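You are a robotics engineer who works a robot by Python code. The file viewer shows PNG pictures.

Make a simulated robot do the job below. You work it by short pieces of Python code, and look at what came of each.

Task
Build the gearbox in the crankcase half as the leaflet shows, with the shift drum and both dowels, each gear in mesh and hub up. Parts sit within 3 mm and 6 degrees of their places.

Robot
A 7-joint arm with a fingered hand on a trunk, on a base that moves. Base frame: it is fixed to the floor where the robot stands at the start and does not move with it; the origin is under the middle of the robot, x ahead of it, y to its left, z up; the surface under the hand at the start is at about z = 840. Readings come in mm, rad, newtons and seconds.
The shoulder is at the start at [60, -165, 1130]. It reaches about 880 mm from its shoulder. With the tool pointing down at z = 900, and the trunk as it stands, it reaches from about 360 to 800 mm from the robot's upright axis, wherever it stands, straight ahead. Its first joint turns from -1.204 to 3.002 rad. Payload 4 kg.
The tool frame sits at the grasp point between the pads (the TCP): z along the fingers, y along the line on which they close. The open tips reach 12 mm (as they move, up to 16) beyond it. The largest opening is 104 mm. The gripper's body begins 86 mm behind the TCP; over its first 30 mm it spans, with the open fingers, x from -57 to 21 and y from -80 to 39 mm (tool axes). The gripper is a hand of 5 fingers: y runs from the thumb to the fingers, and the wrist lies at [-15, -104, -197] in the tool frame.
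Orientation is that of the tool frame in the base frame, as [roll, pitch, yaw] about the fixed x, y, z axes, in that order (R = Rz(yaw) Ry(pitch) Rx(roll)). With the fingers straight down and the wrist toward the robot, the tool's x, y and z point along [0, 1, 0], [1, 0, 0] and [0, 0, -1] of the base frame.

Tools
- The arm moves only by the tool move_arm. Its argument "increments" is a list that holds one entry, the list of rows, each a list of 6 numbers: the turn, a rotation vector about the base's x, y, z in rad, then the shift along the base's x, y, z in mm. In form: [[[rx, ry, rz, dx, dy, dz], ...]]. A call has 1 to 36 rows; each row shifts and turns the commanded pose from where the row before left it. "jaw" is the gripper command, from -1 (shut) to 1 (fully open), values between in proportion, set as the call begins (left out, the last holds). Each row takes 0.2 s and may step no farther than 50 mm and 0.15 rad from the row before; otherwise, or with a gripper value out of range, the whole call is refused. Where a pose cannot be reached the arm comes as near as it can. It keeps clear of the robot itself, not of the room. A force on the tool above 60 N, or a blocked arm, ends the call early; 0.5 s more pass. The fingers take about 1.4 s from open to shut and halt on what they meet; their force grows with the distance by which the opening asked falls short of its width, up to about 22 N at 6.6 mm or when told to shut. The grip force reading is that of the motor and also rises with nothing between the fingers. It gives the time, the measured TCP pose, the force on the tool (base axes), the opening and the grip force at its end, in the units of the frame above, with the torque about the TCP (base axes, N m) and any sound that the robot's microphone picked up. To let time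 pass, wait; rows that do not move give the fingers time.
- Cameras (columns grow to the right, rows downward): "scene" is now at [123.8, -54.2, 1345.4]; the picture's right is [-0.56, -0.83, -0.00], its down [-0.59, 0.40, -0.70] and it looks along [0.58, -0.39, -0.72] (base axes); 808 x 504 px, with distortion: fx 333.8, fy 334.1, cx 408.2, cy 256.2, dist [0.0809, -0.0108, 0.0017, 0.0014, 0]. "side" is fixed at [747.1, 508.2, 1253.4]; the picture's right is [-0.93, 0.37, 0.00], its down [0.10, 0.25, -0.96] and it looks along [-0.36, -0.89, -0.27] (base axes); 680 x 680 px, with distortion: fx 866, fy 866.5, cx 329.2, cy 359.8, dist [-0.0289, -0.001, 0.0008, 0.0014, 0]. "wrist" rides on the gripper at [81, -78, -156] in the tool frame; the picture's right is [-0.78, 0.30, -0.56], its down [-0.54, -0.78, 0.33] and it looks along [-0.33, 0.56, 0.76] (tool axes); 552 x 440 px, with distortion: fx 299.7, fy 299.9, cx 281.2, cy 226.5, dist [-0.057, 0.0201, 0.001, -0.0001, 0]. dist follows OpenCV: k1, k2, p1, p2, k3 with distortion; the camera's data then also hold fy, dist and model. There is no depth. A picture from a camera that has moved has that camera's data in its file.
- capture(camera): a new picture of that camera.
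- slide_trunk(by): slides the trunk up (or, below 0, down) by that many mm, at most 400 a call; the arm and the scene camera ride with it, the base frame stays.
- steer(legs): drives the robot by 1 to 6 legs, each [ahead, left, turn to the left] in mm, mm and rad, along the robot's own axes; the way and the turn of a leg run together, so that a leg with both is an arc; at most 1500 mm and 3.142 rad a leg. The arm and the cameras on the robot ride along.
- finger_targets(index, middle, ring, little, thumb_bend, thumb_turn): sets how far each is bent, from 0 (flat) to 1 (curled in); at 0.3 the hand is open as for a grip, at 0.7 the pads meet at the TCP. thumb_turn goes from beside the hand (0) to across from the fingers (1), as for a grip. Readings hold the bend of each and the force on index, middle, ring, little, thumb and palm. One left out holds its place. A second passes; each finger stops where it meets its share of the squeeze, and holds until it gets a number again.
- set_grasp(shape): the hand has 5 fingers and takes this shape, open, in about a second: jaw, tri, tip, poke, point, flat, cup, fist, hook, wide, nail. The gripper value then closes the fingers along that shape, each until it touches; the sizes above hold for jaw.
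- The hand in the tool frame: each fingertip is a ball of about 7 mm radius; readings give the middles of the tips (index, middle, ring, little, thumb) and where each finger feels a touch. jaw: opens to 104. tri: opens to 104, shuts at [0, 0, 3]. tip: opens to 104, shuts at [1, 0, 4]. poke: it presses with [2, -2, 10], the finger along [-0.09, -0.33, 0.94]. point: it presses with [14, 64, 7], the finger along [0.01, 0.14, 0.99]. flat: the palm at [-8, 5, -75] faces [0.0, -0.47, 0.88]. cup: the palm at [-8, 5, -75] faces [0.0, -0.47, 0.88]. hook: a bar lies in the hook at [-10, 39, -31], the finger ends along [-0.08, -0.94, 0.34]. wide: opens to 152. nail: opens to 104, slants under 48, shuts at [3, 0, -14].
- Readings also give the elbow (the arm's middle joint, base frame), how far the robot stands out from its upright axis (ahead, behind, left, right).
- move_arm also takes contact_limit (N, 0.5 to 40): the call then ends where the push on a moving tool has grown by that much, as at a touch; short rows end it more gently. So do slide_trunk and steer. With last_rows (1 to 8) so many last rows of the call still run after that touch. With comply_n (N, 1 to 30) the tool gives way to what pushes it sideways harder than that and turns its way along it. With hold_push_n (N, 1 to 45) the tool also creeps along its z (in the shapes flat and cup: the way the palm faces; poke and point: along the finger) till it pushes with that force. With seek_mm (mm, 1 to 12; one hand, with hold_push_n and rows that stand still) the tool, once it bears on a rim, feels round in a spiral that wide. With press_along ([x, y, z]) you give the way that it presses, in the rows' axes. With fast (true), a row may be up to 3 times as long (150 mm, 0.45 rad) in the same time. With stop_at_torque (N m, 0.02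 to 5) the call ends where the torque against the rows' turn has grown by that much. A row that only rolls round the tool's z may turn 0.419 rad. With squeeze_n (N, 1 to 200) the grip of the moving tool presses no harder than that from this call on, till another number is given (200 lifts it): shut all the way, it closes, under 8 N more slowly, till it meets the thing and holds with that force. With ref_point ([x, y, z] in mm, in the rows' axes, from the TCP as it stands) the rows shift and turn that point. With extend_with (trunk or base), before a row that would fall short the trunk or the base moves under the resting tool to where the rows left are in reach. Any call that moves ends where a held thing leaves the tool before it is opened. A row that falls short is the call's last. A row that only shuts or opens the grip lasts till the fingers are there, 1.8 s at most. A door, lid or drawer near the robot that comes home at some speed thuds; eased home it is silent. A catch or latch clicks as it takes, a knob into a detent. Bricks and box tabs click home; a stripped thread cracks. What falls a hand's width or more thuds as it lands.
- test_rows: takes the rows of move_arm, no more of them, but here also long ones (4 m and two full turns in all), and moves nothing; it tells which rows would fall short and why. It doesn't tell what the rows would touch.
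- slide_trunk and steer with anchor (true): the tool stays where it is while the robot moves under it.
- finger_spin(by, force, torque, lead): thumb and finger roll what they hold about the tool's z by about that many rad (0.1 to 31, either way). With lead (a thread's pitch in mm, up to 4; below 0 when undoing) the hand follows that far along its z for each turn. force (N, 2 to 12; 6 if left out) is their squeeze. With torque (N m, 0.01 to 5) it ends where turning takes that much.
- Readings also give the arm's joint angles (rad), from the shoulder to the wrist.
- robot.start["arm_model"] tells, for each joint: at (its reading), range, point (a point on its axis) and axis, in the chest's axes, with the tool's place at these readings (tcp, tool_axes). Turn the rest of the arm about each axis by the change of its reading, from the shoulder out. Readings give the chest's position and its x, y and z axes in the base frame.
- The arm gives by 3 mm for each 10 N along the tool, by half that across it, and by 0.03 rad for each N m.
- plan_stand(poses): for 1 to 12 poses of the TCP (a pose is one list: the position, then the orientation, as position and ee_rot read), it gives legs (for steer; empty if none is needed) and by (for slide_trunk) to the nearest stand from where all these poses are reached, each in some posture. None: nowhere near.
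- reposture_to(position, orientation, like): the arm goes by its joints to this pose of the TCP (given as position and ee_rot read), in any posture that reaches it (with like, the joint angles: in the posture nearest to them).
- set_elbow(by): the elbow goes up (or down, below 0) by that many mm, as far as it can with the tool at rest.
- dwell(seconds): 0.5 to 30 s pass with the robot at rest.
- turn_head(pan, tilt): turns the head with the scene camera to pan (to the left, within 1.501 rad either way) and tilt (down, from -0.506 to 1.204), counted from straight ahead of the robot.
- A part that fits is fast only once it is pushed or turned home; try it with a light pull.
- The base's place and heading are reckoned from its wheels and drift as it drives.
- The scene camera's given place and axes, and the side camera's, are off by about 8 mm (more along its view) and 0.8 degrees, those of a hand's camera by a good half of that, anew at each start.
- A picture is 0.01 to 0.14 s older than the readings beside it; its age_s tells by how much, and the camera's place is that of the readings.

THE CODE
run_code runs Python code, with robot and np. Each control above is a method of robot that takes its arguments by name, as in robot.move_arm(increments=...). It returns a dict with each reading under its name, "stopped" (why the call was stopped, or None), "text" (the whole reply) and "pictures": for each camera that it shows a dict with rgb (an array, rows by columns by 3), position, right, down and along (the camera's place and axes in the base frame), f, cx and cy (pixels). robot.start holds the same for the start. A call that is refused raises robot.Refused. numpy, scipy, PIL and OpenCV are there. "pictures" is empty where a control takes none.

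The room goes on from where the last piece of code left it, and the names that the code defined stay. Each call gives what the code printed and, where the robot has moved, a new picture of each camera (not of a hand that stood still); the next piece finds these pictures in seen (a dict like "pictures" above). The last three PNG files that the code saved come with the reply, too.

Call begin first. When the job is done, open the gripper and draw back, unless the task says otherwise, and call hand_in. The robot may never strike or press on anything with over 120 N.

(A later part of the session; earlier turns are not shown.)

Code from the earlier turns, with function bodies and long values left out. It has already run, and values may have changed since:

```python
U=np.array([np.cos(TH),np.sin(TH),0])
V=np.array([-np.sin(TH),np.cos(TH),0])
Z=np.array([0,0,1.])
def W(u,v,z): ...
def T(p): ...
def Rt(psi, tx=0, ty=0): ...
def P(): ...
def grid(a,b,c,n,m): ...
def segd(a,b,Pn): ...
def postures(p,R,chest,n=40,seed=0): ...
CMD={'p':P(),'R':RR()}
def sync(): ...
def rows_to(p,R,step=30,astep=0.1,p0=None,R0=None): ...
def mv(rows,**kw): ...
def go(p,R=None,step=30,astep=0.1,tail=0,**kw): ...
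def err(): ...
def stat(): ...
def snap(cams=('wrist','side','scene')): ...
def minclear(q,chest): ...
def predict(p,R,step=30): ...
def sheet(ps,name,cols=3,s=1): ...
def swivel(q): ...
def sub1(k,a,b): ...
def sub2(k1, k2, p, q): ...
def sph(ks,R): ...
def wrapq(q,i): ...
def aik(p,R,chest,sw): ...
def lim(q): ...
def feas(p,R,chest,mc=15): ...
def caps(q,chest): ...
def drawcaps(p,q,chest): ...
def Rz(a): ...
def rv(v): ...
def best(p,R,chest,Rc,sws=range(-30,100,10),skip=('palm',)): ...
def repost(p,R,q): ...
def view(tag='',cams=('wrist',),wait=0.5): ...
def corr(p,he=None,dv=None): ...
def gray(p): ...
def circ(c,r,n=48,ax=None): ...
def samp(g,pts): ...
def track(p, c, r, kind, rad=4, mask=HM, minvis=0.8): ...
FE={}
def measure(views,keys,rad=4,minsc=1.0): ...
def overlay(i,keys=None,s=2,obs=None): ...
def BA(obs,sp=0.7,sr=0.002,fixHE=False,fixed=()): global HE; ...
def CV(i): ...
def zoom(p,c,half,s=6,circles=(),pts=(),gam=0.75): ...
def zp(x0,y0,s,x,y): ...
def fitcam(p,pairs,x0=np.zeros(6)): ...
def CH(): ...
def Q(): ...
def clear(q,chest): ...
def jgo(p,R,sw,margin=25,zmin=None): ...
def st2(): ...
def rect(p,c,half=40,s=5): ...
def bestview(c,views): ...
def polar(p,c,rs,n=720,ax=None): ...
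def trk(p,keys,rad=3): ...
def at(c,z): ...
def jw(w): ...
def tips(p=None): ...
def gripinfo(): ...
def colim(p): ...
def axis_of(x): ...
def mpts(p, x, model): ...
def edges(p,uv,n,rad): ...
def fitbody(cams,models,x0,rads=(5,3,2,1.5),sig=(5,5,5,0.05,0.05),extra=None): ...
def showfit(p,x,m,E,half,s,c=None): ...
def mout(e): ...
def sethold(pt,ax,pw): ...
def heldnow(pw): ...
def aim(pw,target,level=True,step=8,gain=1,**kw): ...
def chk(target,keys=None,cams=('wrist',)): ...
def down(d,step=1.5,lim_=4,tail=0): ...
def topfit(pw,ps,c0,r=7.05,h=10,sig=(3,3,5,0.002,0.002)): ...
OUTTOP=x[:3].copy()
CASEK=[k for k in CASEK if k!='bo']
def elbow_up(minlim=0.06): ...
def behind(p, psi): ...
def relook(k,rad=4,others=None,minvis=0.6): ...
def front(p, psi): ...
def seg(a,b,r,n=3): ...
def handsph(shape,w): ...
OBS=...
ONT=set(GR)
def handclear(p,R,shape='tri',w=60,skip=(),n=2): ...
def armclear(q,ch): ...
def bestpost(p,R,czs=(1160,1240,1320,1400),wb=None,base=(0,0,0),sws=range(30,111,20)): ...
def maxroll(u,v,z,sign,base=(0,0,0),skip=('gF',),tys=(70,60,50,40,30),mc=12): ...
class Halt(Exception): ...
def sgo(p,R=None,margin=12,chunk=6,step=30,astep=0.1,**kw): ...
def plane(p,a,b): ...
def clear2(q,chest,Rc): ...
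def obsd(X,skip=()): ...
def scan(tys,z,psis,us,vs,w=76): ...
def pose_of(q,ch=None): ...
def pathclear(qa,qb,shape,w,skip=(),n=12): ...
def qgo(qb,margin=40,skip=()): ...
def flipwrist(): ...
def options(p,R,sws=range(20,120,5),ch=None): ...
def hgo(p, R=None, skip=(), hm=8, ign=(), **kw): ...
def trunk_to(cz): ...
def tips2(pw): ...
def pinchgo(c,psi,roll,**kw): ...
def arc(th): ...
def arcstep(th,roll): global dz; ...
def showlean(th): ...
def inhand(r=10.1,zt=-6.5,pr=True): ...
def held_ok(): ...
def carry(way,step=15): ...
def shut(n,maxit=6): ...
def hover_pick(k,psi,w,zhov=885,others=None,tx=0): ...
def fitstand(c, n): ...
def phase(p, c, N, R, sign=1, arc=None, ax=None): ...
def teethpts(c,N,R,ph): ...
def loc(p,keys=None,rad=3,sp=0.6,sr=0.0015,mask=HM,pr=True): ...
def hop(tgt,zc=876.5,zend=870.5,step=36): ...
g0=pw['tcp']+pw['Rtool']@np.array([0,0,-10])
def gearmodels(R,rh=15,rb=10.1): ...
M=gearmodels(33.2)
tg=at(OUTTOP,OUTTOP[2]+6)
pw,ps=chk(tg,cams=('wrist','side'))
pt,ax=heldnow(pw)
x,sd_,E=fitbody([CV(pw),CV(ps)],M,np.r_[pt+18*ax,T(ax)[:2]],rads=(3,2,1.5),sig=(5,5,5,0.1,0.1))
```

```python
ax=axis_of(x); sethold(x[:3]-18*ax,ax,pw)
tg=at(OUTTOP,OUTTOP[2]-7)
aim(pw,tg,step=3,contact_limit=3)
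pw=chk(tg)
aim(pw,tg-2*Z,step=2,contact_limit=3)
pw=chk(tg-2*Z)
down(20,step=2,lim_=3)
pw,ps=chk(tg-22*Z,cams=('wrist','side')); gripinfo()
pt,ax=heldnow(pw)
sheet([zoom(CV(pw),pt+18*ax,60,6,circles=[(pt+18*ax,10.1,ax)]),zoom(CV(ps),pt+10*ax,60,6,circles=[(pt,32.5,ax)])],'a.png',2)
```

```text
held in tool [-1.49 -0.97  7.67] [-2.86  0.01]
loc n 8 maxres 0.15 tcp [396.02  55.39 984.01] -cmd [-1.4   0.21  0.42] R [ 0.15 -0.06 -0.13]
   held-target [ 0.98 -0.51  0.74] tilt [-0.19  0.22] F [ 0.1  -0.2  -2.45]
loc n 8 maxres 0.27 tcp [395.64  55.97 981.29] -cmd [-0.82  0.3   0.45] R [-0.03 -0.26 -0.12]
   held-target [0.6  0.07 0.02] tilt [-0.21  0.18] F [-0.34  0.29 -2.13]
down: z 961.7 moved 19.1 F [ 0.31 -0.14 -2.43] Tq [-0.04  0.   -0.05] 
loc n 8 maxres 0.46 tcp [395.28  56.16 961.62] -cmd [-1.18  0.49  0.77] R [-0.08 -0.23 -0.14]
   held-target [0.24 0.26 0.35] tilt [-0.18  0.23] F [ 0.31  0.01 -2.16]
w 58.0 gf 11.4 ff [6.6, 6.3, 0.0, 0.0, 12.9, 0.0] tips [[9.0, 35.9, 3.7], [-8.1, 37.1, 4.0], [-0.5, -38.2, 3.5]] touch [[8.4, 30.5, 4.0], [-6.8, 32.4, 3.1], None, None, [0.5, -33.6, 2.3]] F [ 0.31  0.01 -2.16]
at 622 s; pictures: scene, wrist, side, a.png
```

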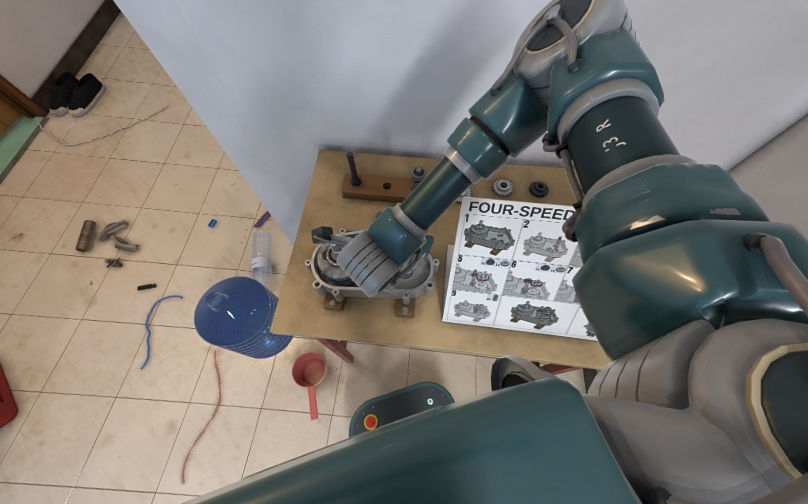

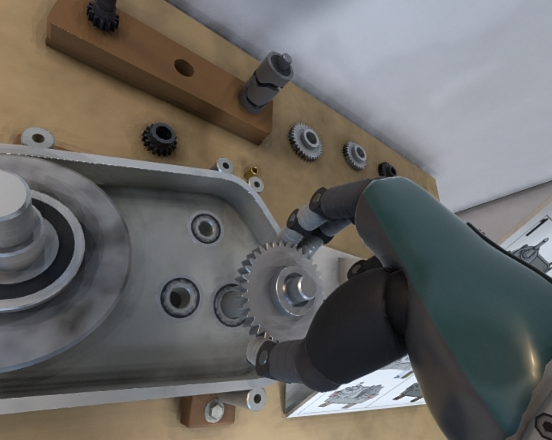

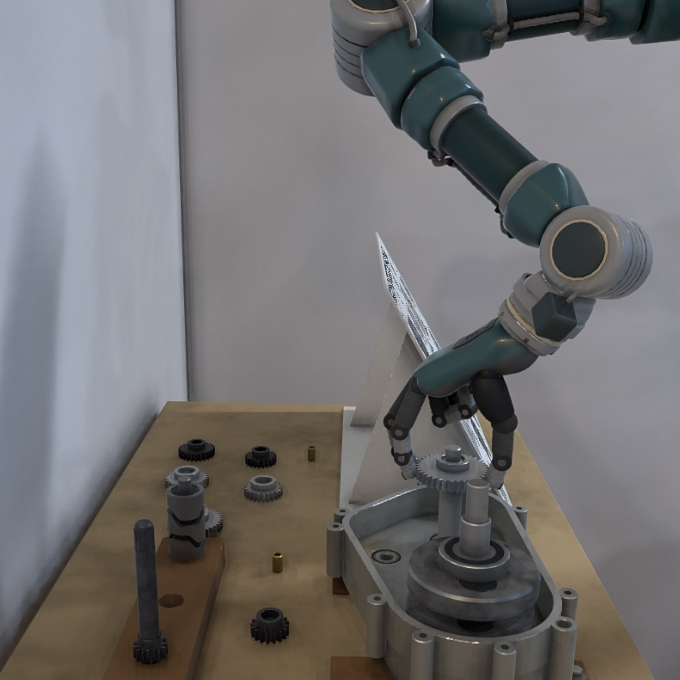

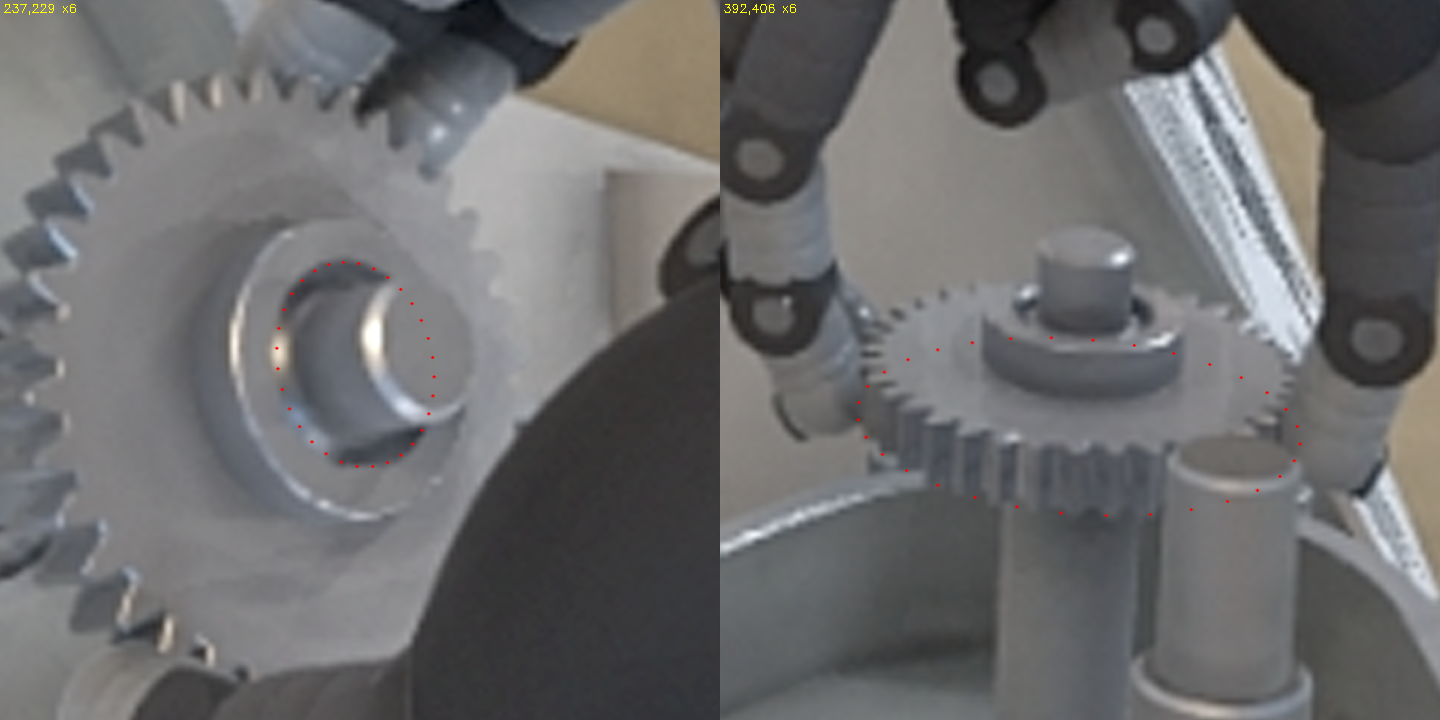

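```python
for z in (940,925,918,914,910,905): print(z,handclear(at(P(),z),CMD['R'],'tri',64,(),4), predict(at(CMD['p'],z),CMD['R'])[0])
down(22,step=3,lim_=3)
pw=chk(tg-44*Z); 
down(20,step=2.5,lim_=3)
pw,ps=chk(tg-64*Z,cams=('wrist','side')); gripinfo()
pt,ax=heldnow(pw); print(T(pt))
sheet([zoom(CV(pw),pt+18*ax,90,4,circles=[(pt+18*ax,10.1,ax)]),zoom(CV(ps),pt+50*ax,90,4,circles=[(pt,32.5,ax)],pts=[OUTTOP])],'a.png',2)
```

```text
940 [(2, 'out', 24), (17, 'case', 7), (31, 'leaf', 38), (63, 'crank', 14)] (32, 'palm')
925 [(0, 'out', 24), (3, 'case', 7), (33, 'leaf', 38), (60, 'crank', 16)] (32, 'palm')
918 [(-1, 'case', 7), (0, 'out', 24), (34, 'leaf', 38), (55, 'cranks', 45)] (32, 'palm')
914 [(-2, 'case', 8), (0, 'out', 24), (35, 'leaf', 38), (51, 'cranks', 45)] (32, 'palm')
910 [(-5, 'case', 8), (0, 'out', 24), (35, 'leaf', 38), (48, 'cranks', 45)] (32, 'palm')
905 [(-5, 'case', 8), (0, 'out', 24), (36, 'leaf', 38), (44, 'cranks', 45)] (33, 'palm')
down: z 937.6 moved 23.2 F [ 0.12 -0.5  -1.99] Tq [ 0.02  0.01 -0.02] 
loc n 8 maxres 0.17 tcp [395.39  56.47 938.31] -cmd [-1.07  0.81 -0.54] R [-0.08 -0.24 -0.17]
   held-target [ 0.35  0.57 -0.96] tilt [-0.18  0.23] F [ 0.1  -0.15 -2.27]
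down: z 917.7 moved 21.1 F [ 0.78  0.15 -2.47] Tq [ 0.02  0.01 -0.01] 
loc n 8 maxres 0.15 tcp [394.88  55.9  917.84] -cmd [-1.58  0.23 -1.01] R [-0.   -0.31 -0.11]
   held-target [-0.15  0.   -1.43] tilt [-0.25  0.15] F [ 1.12 -0.1  -2.49]
w 58.2 gf 11.8 ff [6.6, 6.2, 0.0, 0.0, 12.4, 0.0] tips [[9.0, 35.9, 3.7], [-9.2, 36.8, 4.3], [-1.6, -37.9, 2.7]] touch [[8.0, 30.8, 4.1], [-7.2, 33.3, 3.5], None, None, [-1.0, -33.6, 3.4]] F [ 1.12 -0.1  -2.49]
[393.36  54.45 910.25]
at 628 s; pictures: scene, wrist, side, a.png
```

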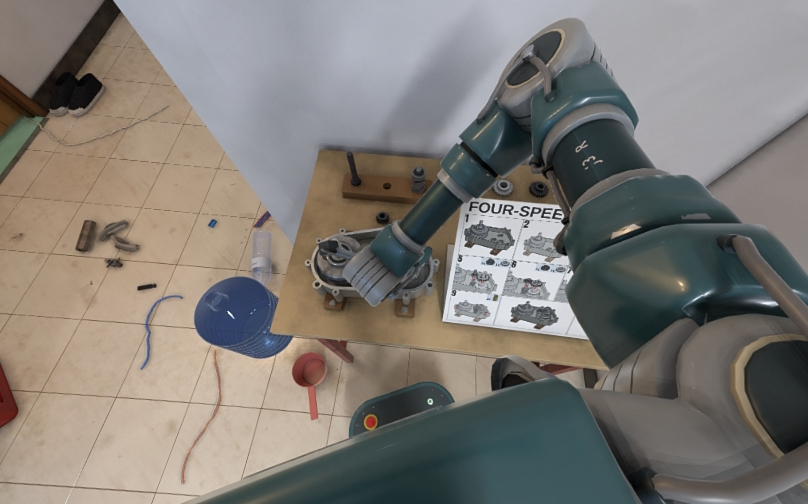

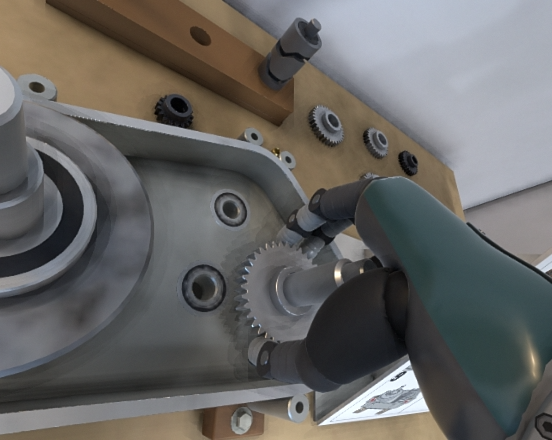

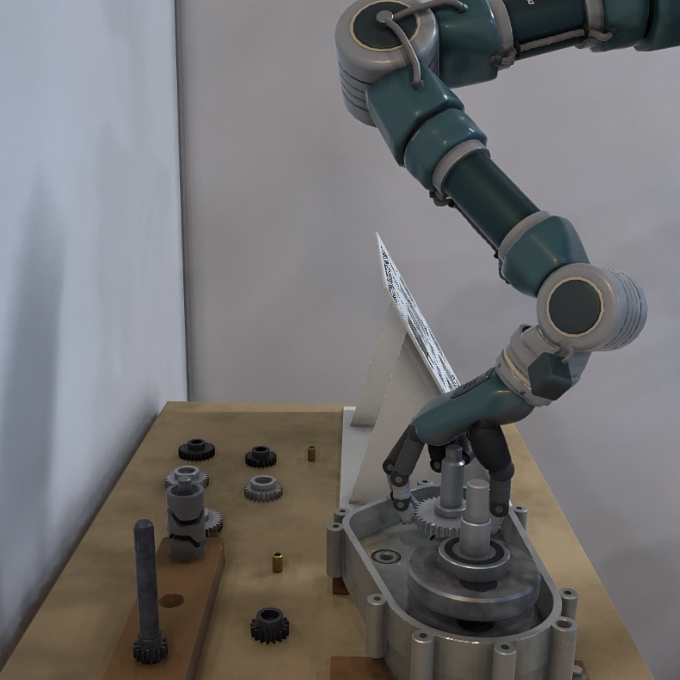

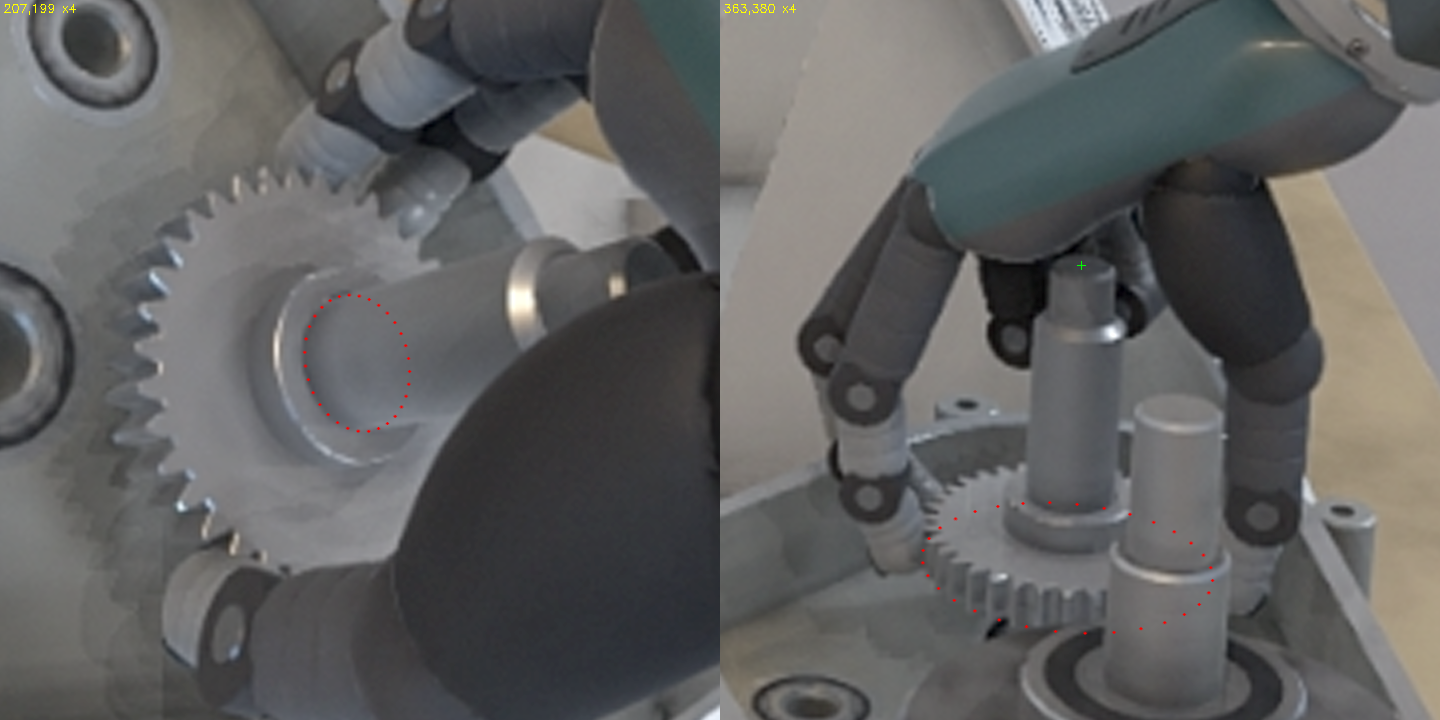

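```python
down(12,step=1.0,lim_=2.5)
pw,ps=chk(tg-64*Z,cams=('wrist','side')); gripinfo()
pt,ax=heldnow(pw); print(T(pt))
sheet([zoom(CV(pw),pt+18*ax,90,4,circles=[(pt+18*ax,10.1,ax)]),zoom(CV(ps),pt+50*ax,90,4,circles=[(pt,32.5,ax)],pts=[OUTTOP])],'a.png',2)
```

```text
STOPPED: stopped in row 10: the force on the tool changed by as much as was asked; the commanded pose now lies on the row's line, as far along as the tool got
down: z 911.5 moved 7.3 F [-0.73  1.58 -3.12] Tq [0.04 0.02 0.06] 
loc n 8 maxres 0.41 tcp [394.68  55.34 911.54] -cmd [-1.78 -0.33  0.24] R [ 0.1  -0.01 -0.07]
   held-target [-0.35 -0.56 -7.73] tilt [-0.23  0.23] F [-1.52  1.99 -3.2 ]
w 58.1 gf 11.8 ff [6.4, 9.7, 0.1, 0.0, 13.0, 0.0] tips [[9.0, 35.9, 3.7], [-7.6, 37.2, 3.6], [0.6, -37.6, 3.4]] touch [[8.2, 31.4, 4.6], [-7.2, 32.6, 3.5], None, None, [0.1, -33.1, 3.8]] F [-1.52  1.99 -3.2 ]
[393.15  53.89 903.95]
at 631 s; pictures: scene, wrist, side, a.png
```

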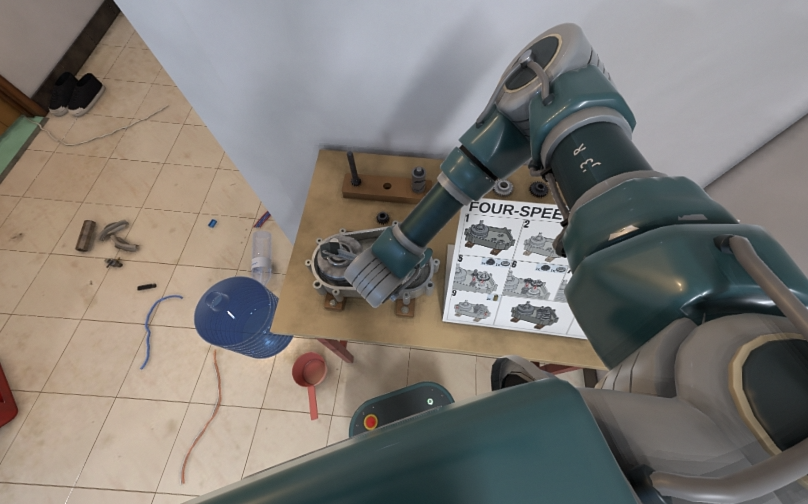

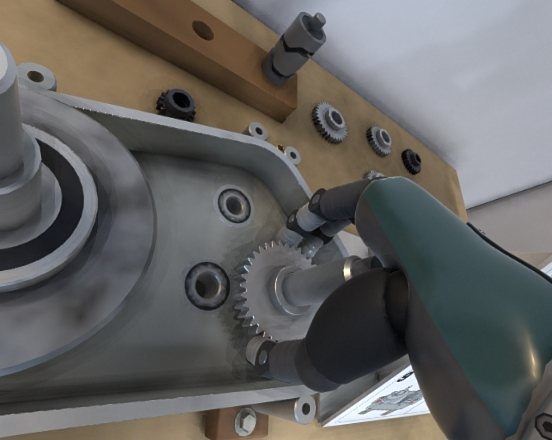

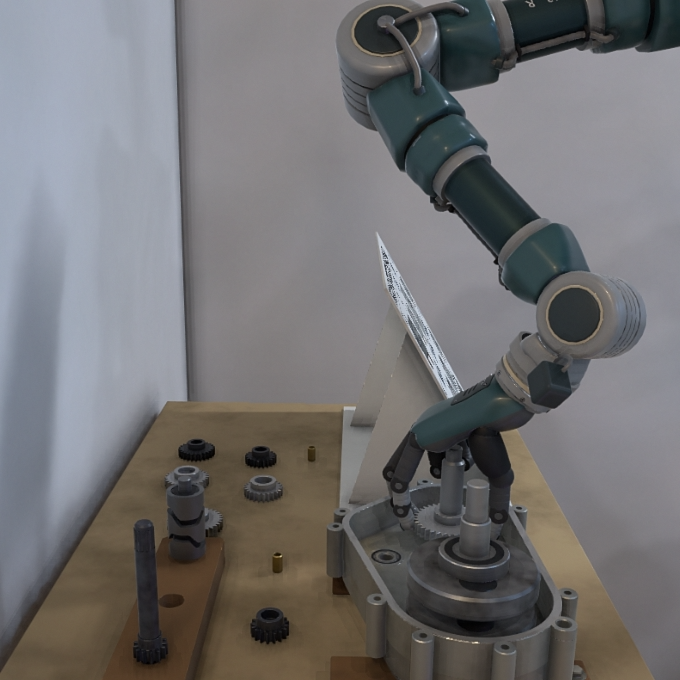

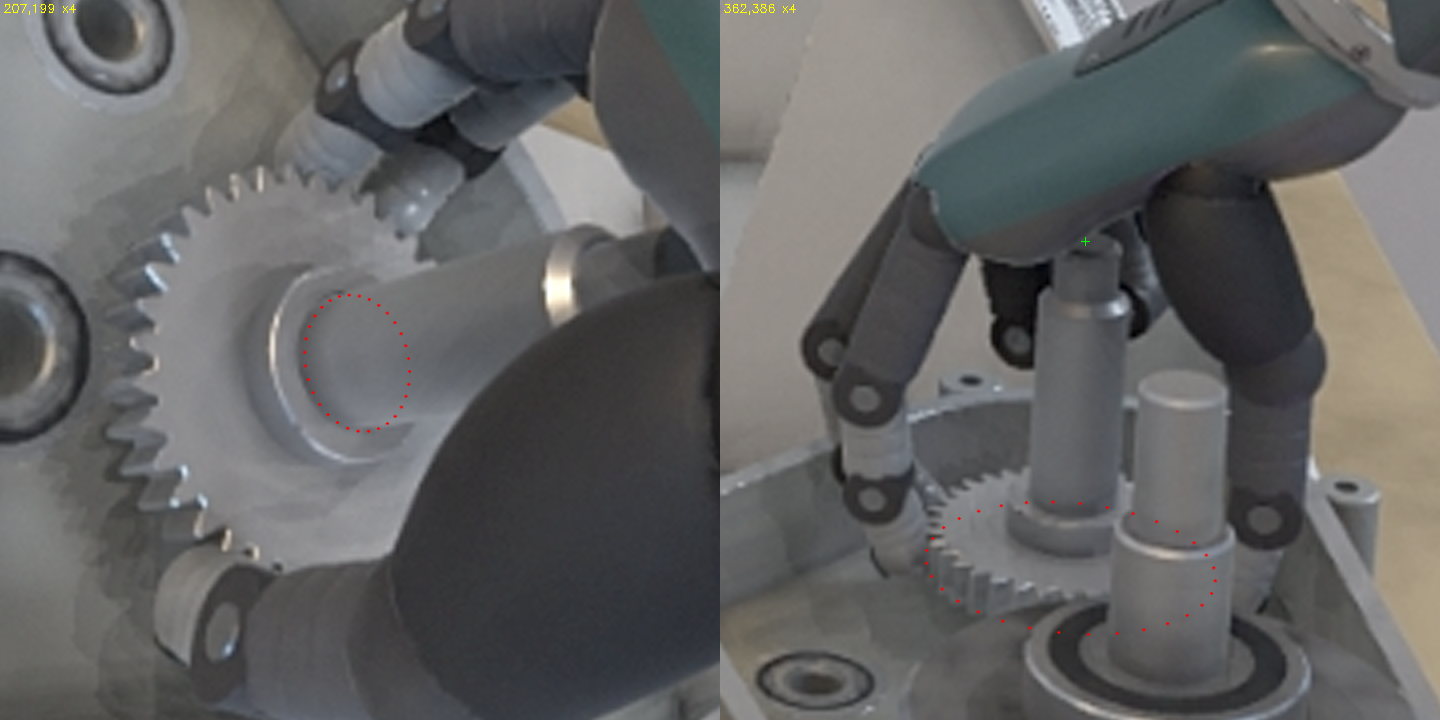

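```python
go(CMD['p']+4*Z,step=2); gripinfo()
mv([[0.]*6]*3,squeeze_n=3); gripinfo()
r=mv([[0.]*6]*3,jaw=jw(68)); print(r.get('sound')); gripinfo()
pw,ps=view('rel',('wrist','side')); loc(pw,CASEK)
g=at(OUTTOP,890.7+18)
sheet([zoom(CV(pw),g,90,4,circles=[(g,10.1),(g,15),(g-8*Z,33.2)]),zoom(CV(ps),g+30*Z,90,4,circles=[(g,15),(g-8*Z,33.2)],pts=[OUTTOP])],'a.png',2)
```

```text
w 58.3 gf 11.8 ff [6.4, 6.1, 0.0, 0.0, 12.8, 0.0] tips [[9.0, 35.9, 3.7], [-7.6, 37.2, 3.6], [0.6, -37.6, 3.4]] touch [[8.0, 32.6, 3.7], [-7.1, 33.2, 3.1], None, None, [1.2, -33.5, 2.7]] F [ 0.03  0.98 -2.9 ]
w 61.2 gf 3.5 ff [2.4, 2.2, 0.0, 0.0, 4.3, 0.1] tips [[9.0, 35.9, 3.7], [-8.0, 38.4, 4.1], [0.2, -38.4, 2.5]] touch [[7.6, 30.7, 4.1], [-6.9, 32.0, 4.0], None, None, [-0.6, -33.0, 2.8]] F [-0.37  0.41 -2.31]
None
w 69.6 gf 0.0 ff [0.1, 1.0, 0.1, 0.0, 0.1, 0.0] tips [[9.3, 40.6, 4.1], [-8.2, 39.9, 3.9], [0.8, -42.1, 3.4]] touch [None, [-10.2, 55.8, -3.0], None, None, None] F [-0.2   0.34 -0.43]
loc n 8 maxres 0.22 tcp [395.18  55.35 916.02] -cmd [-1.28 -0.32  0.72] R [ 0.11 -0.08 -0.09]
at 635 s; pictures: scene, wrist, side, a.png
```

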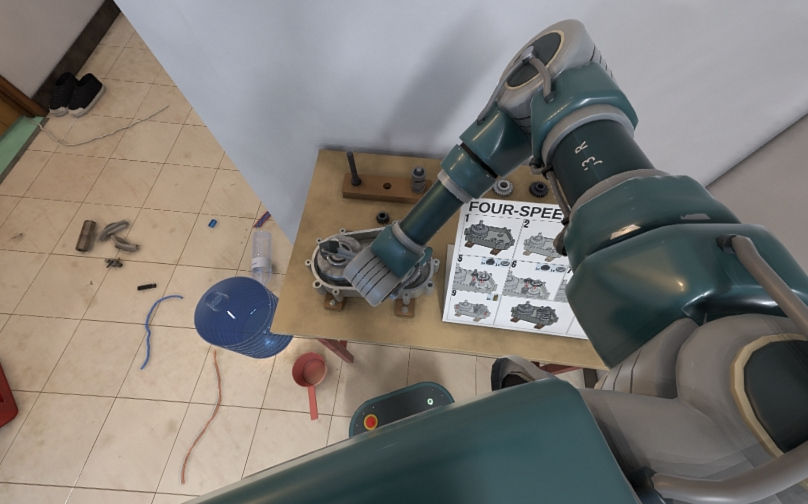

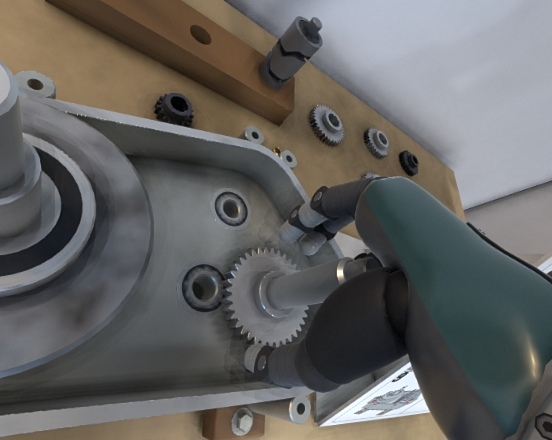

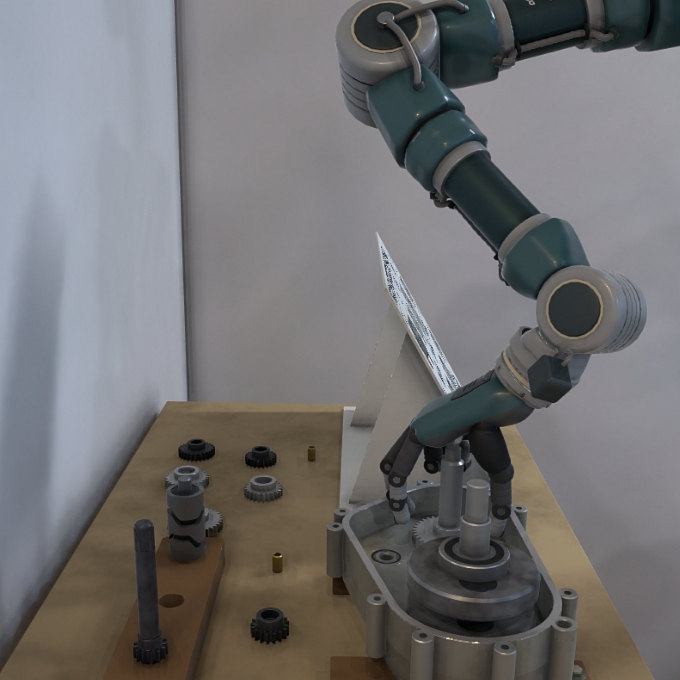

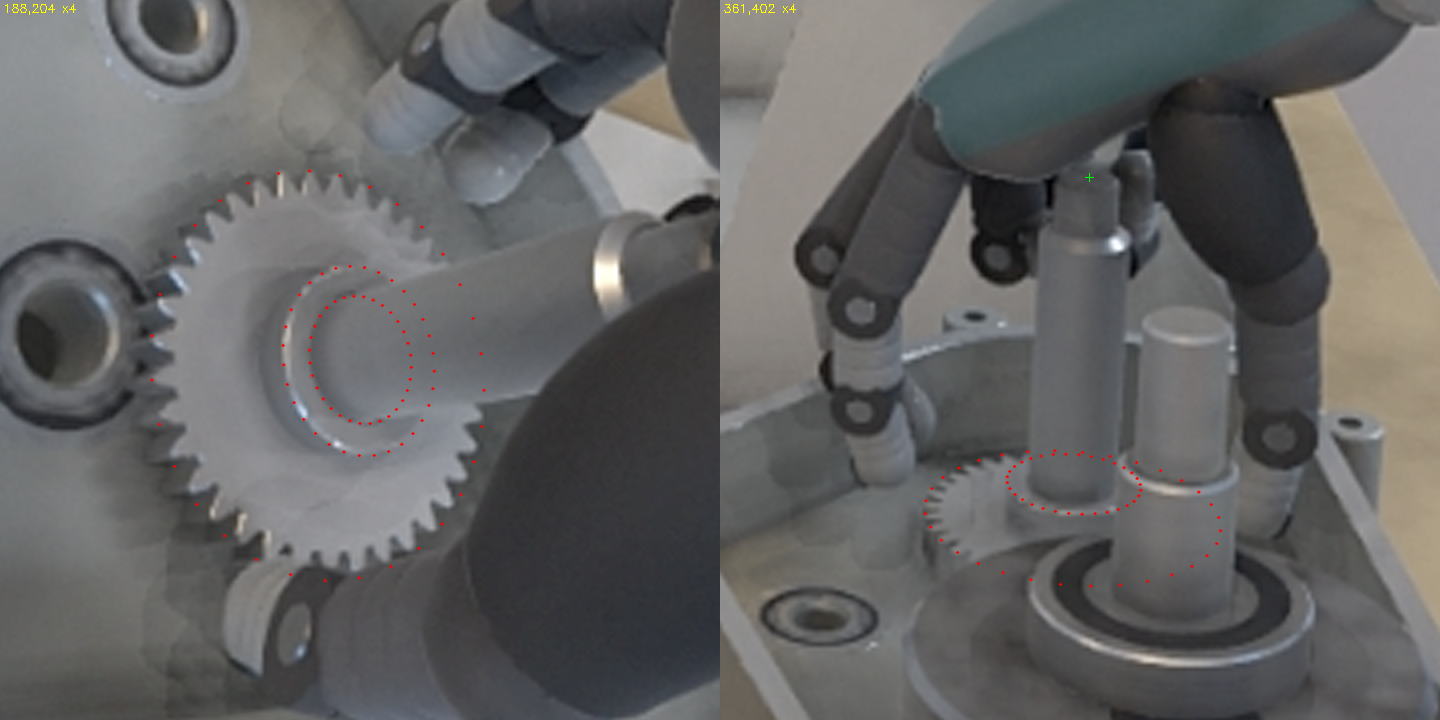

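```python
go(CMD['p']+25*Z,step=4,contact_limit=5); go(at(CMD['p'],1010),step=15)
CASEK=[k for k in CASEK if k!='bo']; print(CASEK)
pw,ps=view('gFseat',('wrist','side')); loc(pw,CASEK)
g=at(OUTTOP,891.2+18)
for a in [(20,160),(100,200),(-20,80)]: print(phase(CV(pw),g-8*Z,36,33.2,1,arc=[a]))
ph=phase(CV(pw),g-8*Z,36,33.2,1,arc=[(20,160)])[0]
sheet([zoom(CV(pw),g,60,6,circles=[(g,15)],pts=teethpts(g-8*Z,36,33,ph)),zoom(CV(ps),g,60,6,circles=[(g,15)],pts=teethpts(g-8*Z,36,33,ph))],'a.png',2)
st2()
```

```text
['bd', 'bi', 'crank', 's2', 's3', 's4', 's5', 's6', 's7', 's8', 'B2', 'g1', 'd1']
loc n 7 maxres 0.16 tcp [ 394.95   54.89 1009.71] -cmd [-1.51 -0.78 -0.29] R [ 0.19  0.04 -0.1 ]
(np.float64(0.8791783470183813), np.float64(13.578711014582323))
(np.float64(0.8420431634778428), np.float64(15.96967030778389))
(np.float64(1.137825186842268), np.float64(9.98995600378491))
uvz [ 395.3    54.85 1009.4 ] sw 69 q [ 1.55  0.44 -2.25  2.2  -2.29  1.66 -0.45] lim 0.31 (36, 'palm') fore (160, 259) cz 1395.9 F [ 0.41 -0.48  0.8 ] None
at 639 s; pictures: scene, wrist, side, a.png
```

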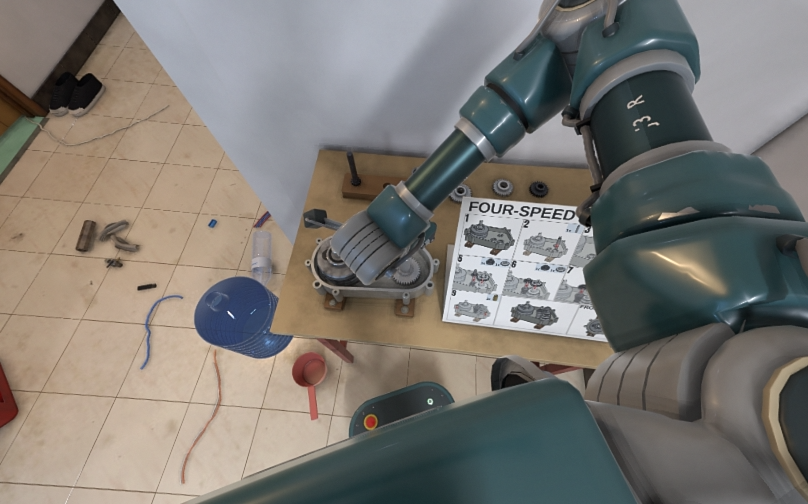

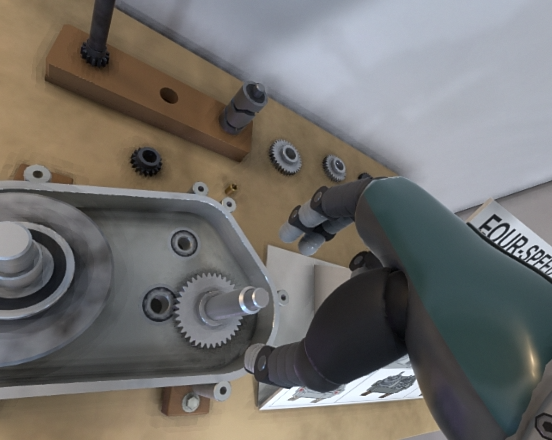

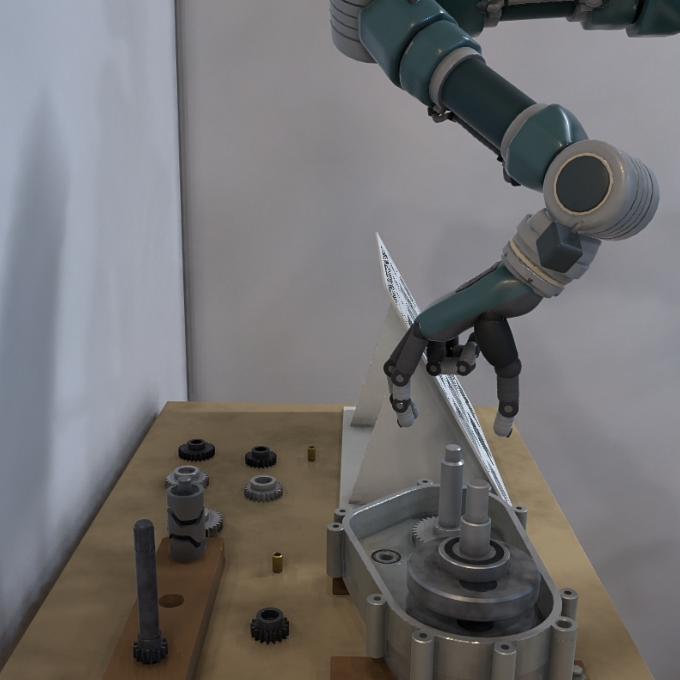

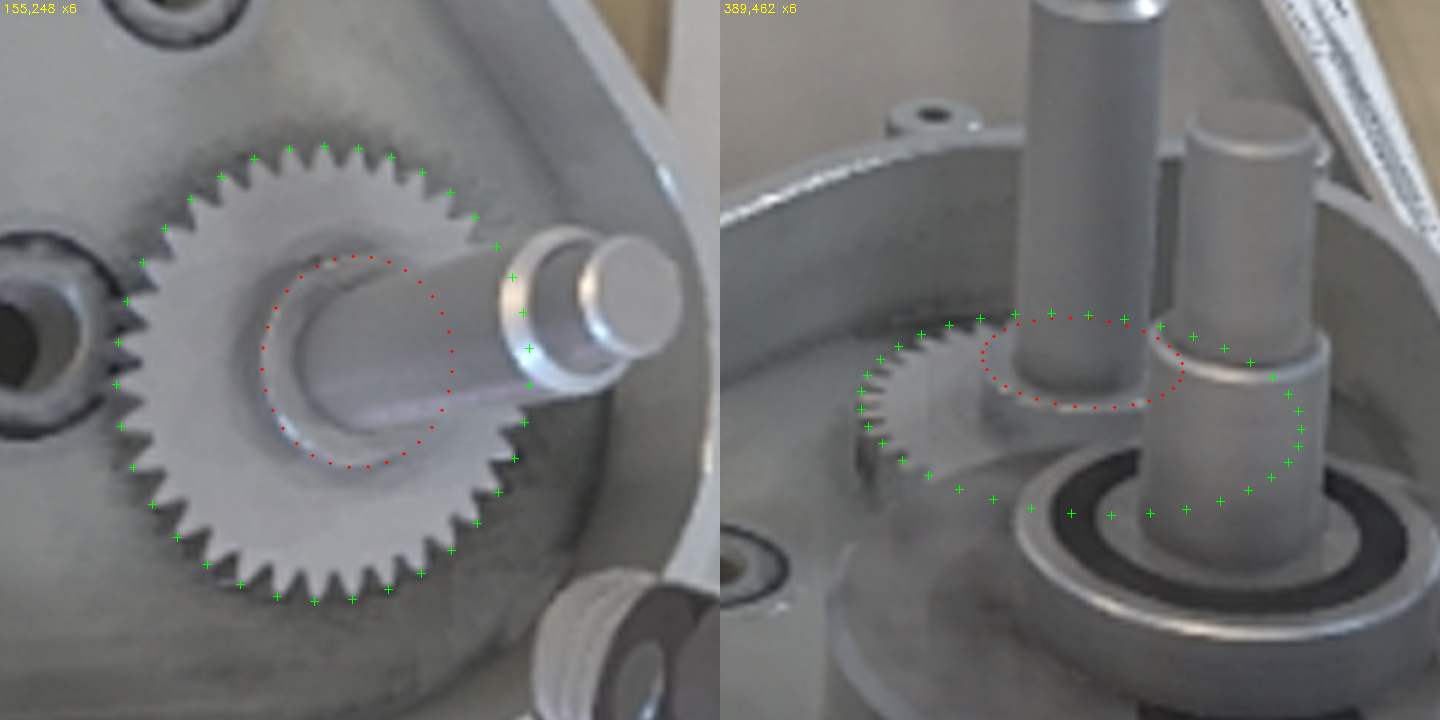

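```python
PH={'gF':0.9}
OBS['gFo']=((393.7,54.2),33.5,901.5); OBS['gFh']=((393.7,54.2),15,909.5)
print('ONT',ONT)
for psi in (-60,-40,-20,0,20):
    for nm,p in (('rack',W(634.5,206,959.5)),('case',W(394,97,980))):
        o=options(p,Rt(psi)); 
        print(psi,nm,[(a,b,c_[0]) for a,b,c_,q in o][::3], handclear(p,Rt(psi),'tri',34,('in','inp'),2))
```

```text
ONT {'d2', 'g1', 'gB', 'd1', 'gD', 'gE', 'gC', 'gA'}
-60 rack [(40, 0.03, 74), (55, 0.2, 74), (70, 0.22, 74), (85, 0.24, 74), (100, 0.24, 74), (115, 0.21, 74)] [(74, 'wall', 45), (86, 'rack', 0)]
-60 case [(40, 0.04, 70), (55, 0.21, 70), (70, 0.35, 70), (85, 0.15, 70)] [(-3, 'out', 7), (34, 'crank', 14)]
-40 rack [(40, 0.06, 81), (55, 0.29, 81), (70, 0.42, 81), (85, 0.46, 81), (100, 0.36, 81), (115, 0.12, 81)] [(75, 'wall', 3), (86, 'rack', 7)]
-40 case [(40, 0.02, 68), (55, 0.18, 68), (70, 0.36, 68), (85, 0.17, 68), (100, 0.01, 68)] [(6, 'out', 7), (38, 'crank', 14)]
-20 rack [(40, 0.06, 72), (55, 0.29, 72), (70, 0.53, 72), (85, 0.47, 72), (100, 0.27, 73), (115, 0.06, 70)] [(69, 'wall', 3), (86, 'rack', 7)]
-20 case [(45, 0.04, 70), (60, 0.2, 70), (75, 0.34, 70), (90, 0.19, 70), (105, 0.08, 70)] [(16, 'out', 7), (44, 'crank', 14)]
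0 rack [(40, 0.05, 65), (55, 0.28, 65), (70, 0.53, 65), (85, 0.39, 65), (100, 0.23, 65), (115, 0.06, 56)] [(70, 'wall', 3), (87, 'rack', 0)]
0 case [(50, 0.05, 76), (65, 0.23, 76), (80, 0.2, 76), (95, 0.07, 76)] [(26, 'out', 7), (44, 'crank', 0)]
20 rack [(40, 0.04, 61), (55, 0.28, 61), (70, 0.5, 61), (85, 0.4, 61), (100, 0.28, 61), (115, 0.16, 48)] [(60, 'wall', 38), (86, 'rack', 0)]
20 case [(50, 0.01, 80), (65, 0.07, 80), (80, 0.01, 80)] [(23, 'out', 14), (38, 'crank', 0)]
at 639 s; pictures: none, as the robot has not moved
```

```python
hgo(W(480,110,1040),Rt(-15),jaw=jw(40)); hgo(W(634.5,206,1030),Rt(-10)); hgo(W(634.5,206,1003),step=15); st2()
pw,ps=view('in',('wrist','side')); loc(pw)
x,sd_,E,m=topfit(pw,ps,FE['tin']['c'],r=7.0,h=25); print(T(x[:3]),sd_)
pin=W(634.5,206,881)
sheet([showfit(CV(pw),x,m,E[0],50,6),showfit(CV(ps),x,m,E[1],50,6),zoom(CV(pw),pin,30,10,circles=[(pin,13.1)],gam=0.5),zoom(CV(ps),pin,30,10,circles=[(pin,13.1)],gam=0.5)],'a.png',2)
```

```text
uvz [ 631.93  207.42 1001.5 ] sw 64 q [ 1.51  0.23 -2.11  1.23 -2.16  1.12 -1.24] lim 0.45 (69, 'palm') fore (180, 193) cz 1396.0 F [-0.68  0.59  0.2 ] None
loc n 2 maxres 0.07 tcp [ 632.45  207.52 1001.02] -cmd [-2.05  1.52 -1.98] R [0.43 0.29 0.11]
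[634.05 207.03 980.2 ] [0.06 0.24 0.29 0.   0.  ]
at 644 s; pictures: scene, wrist, side, a.png
```

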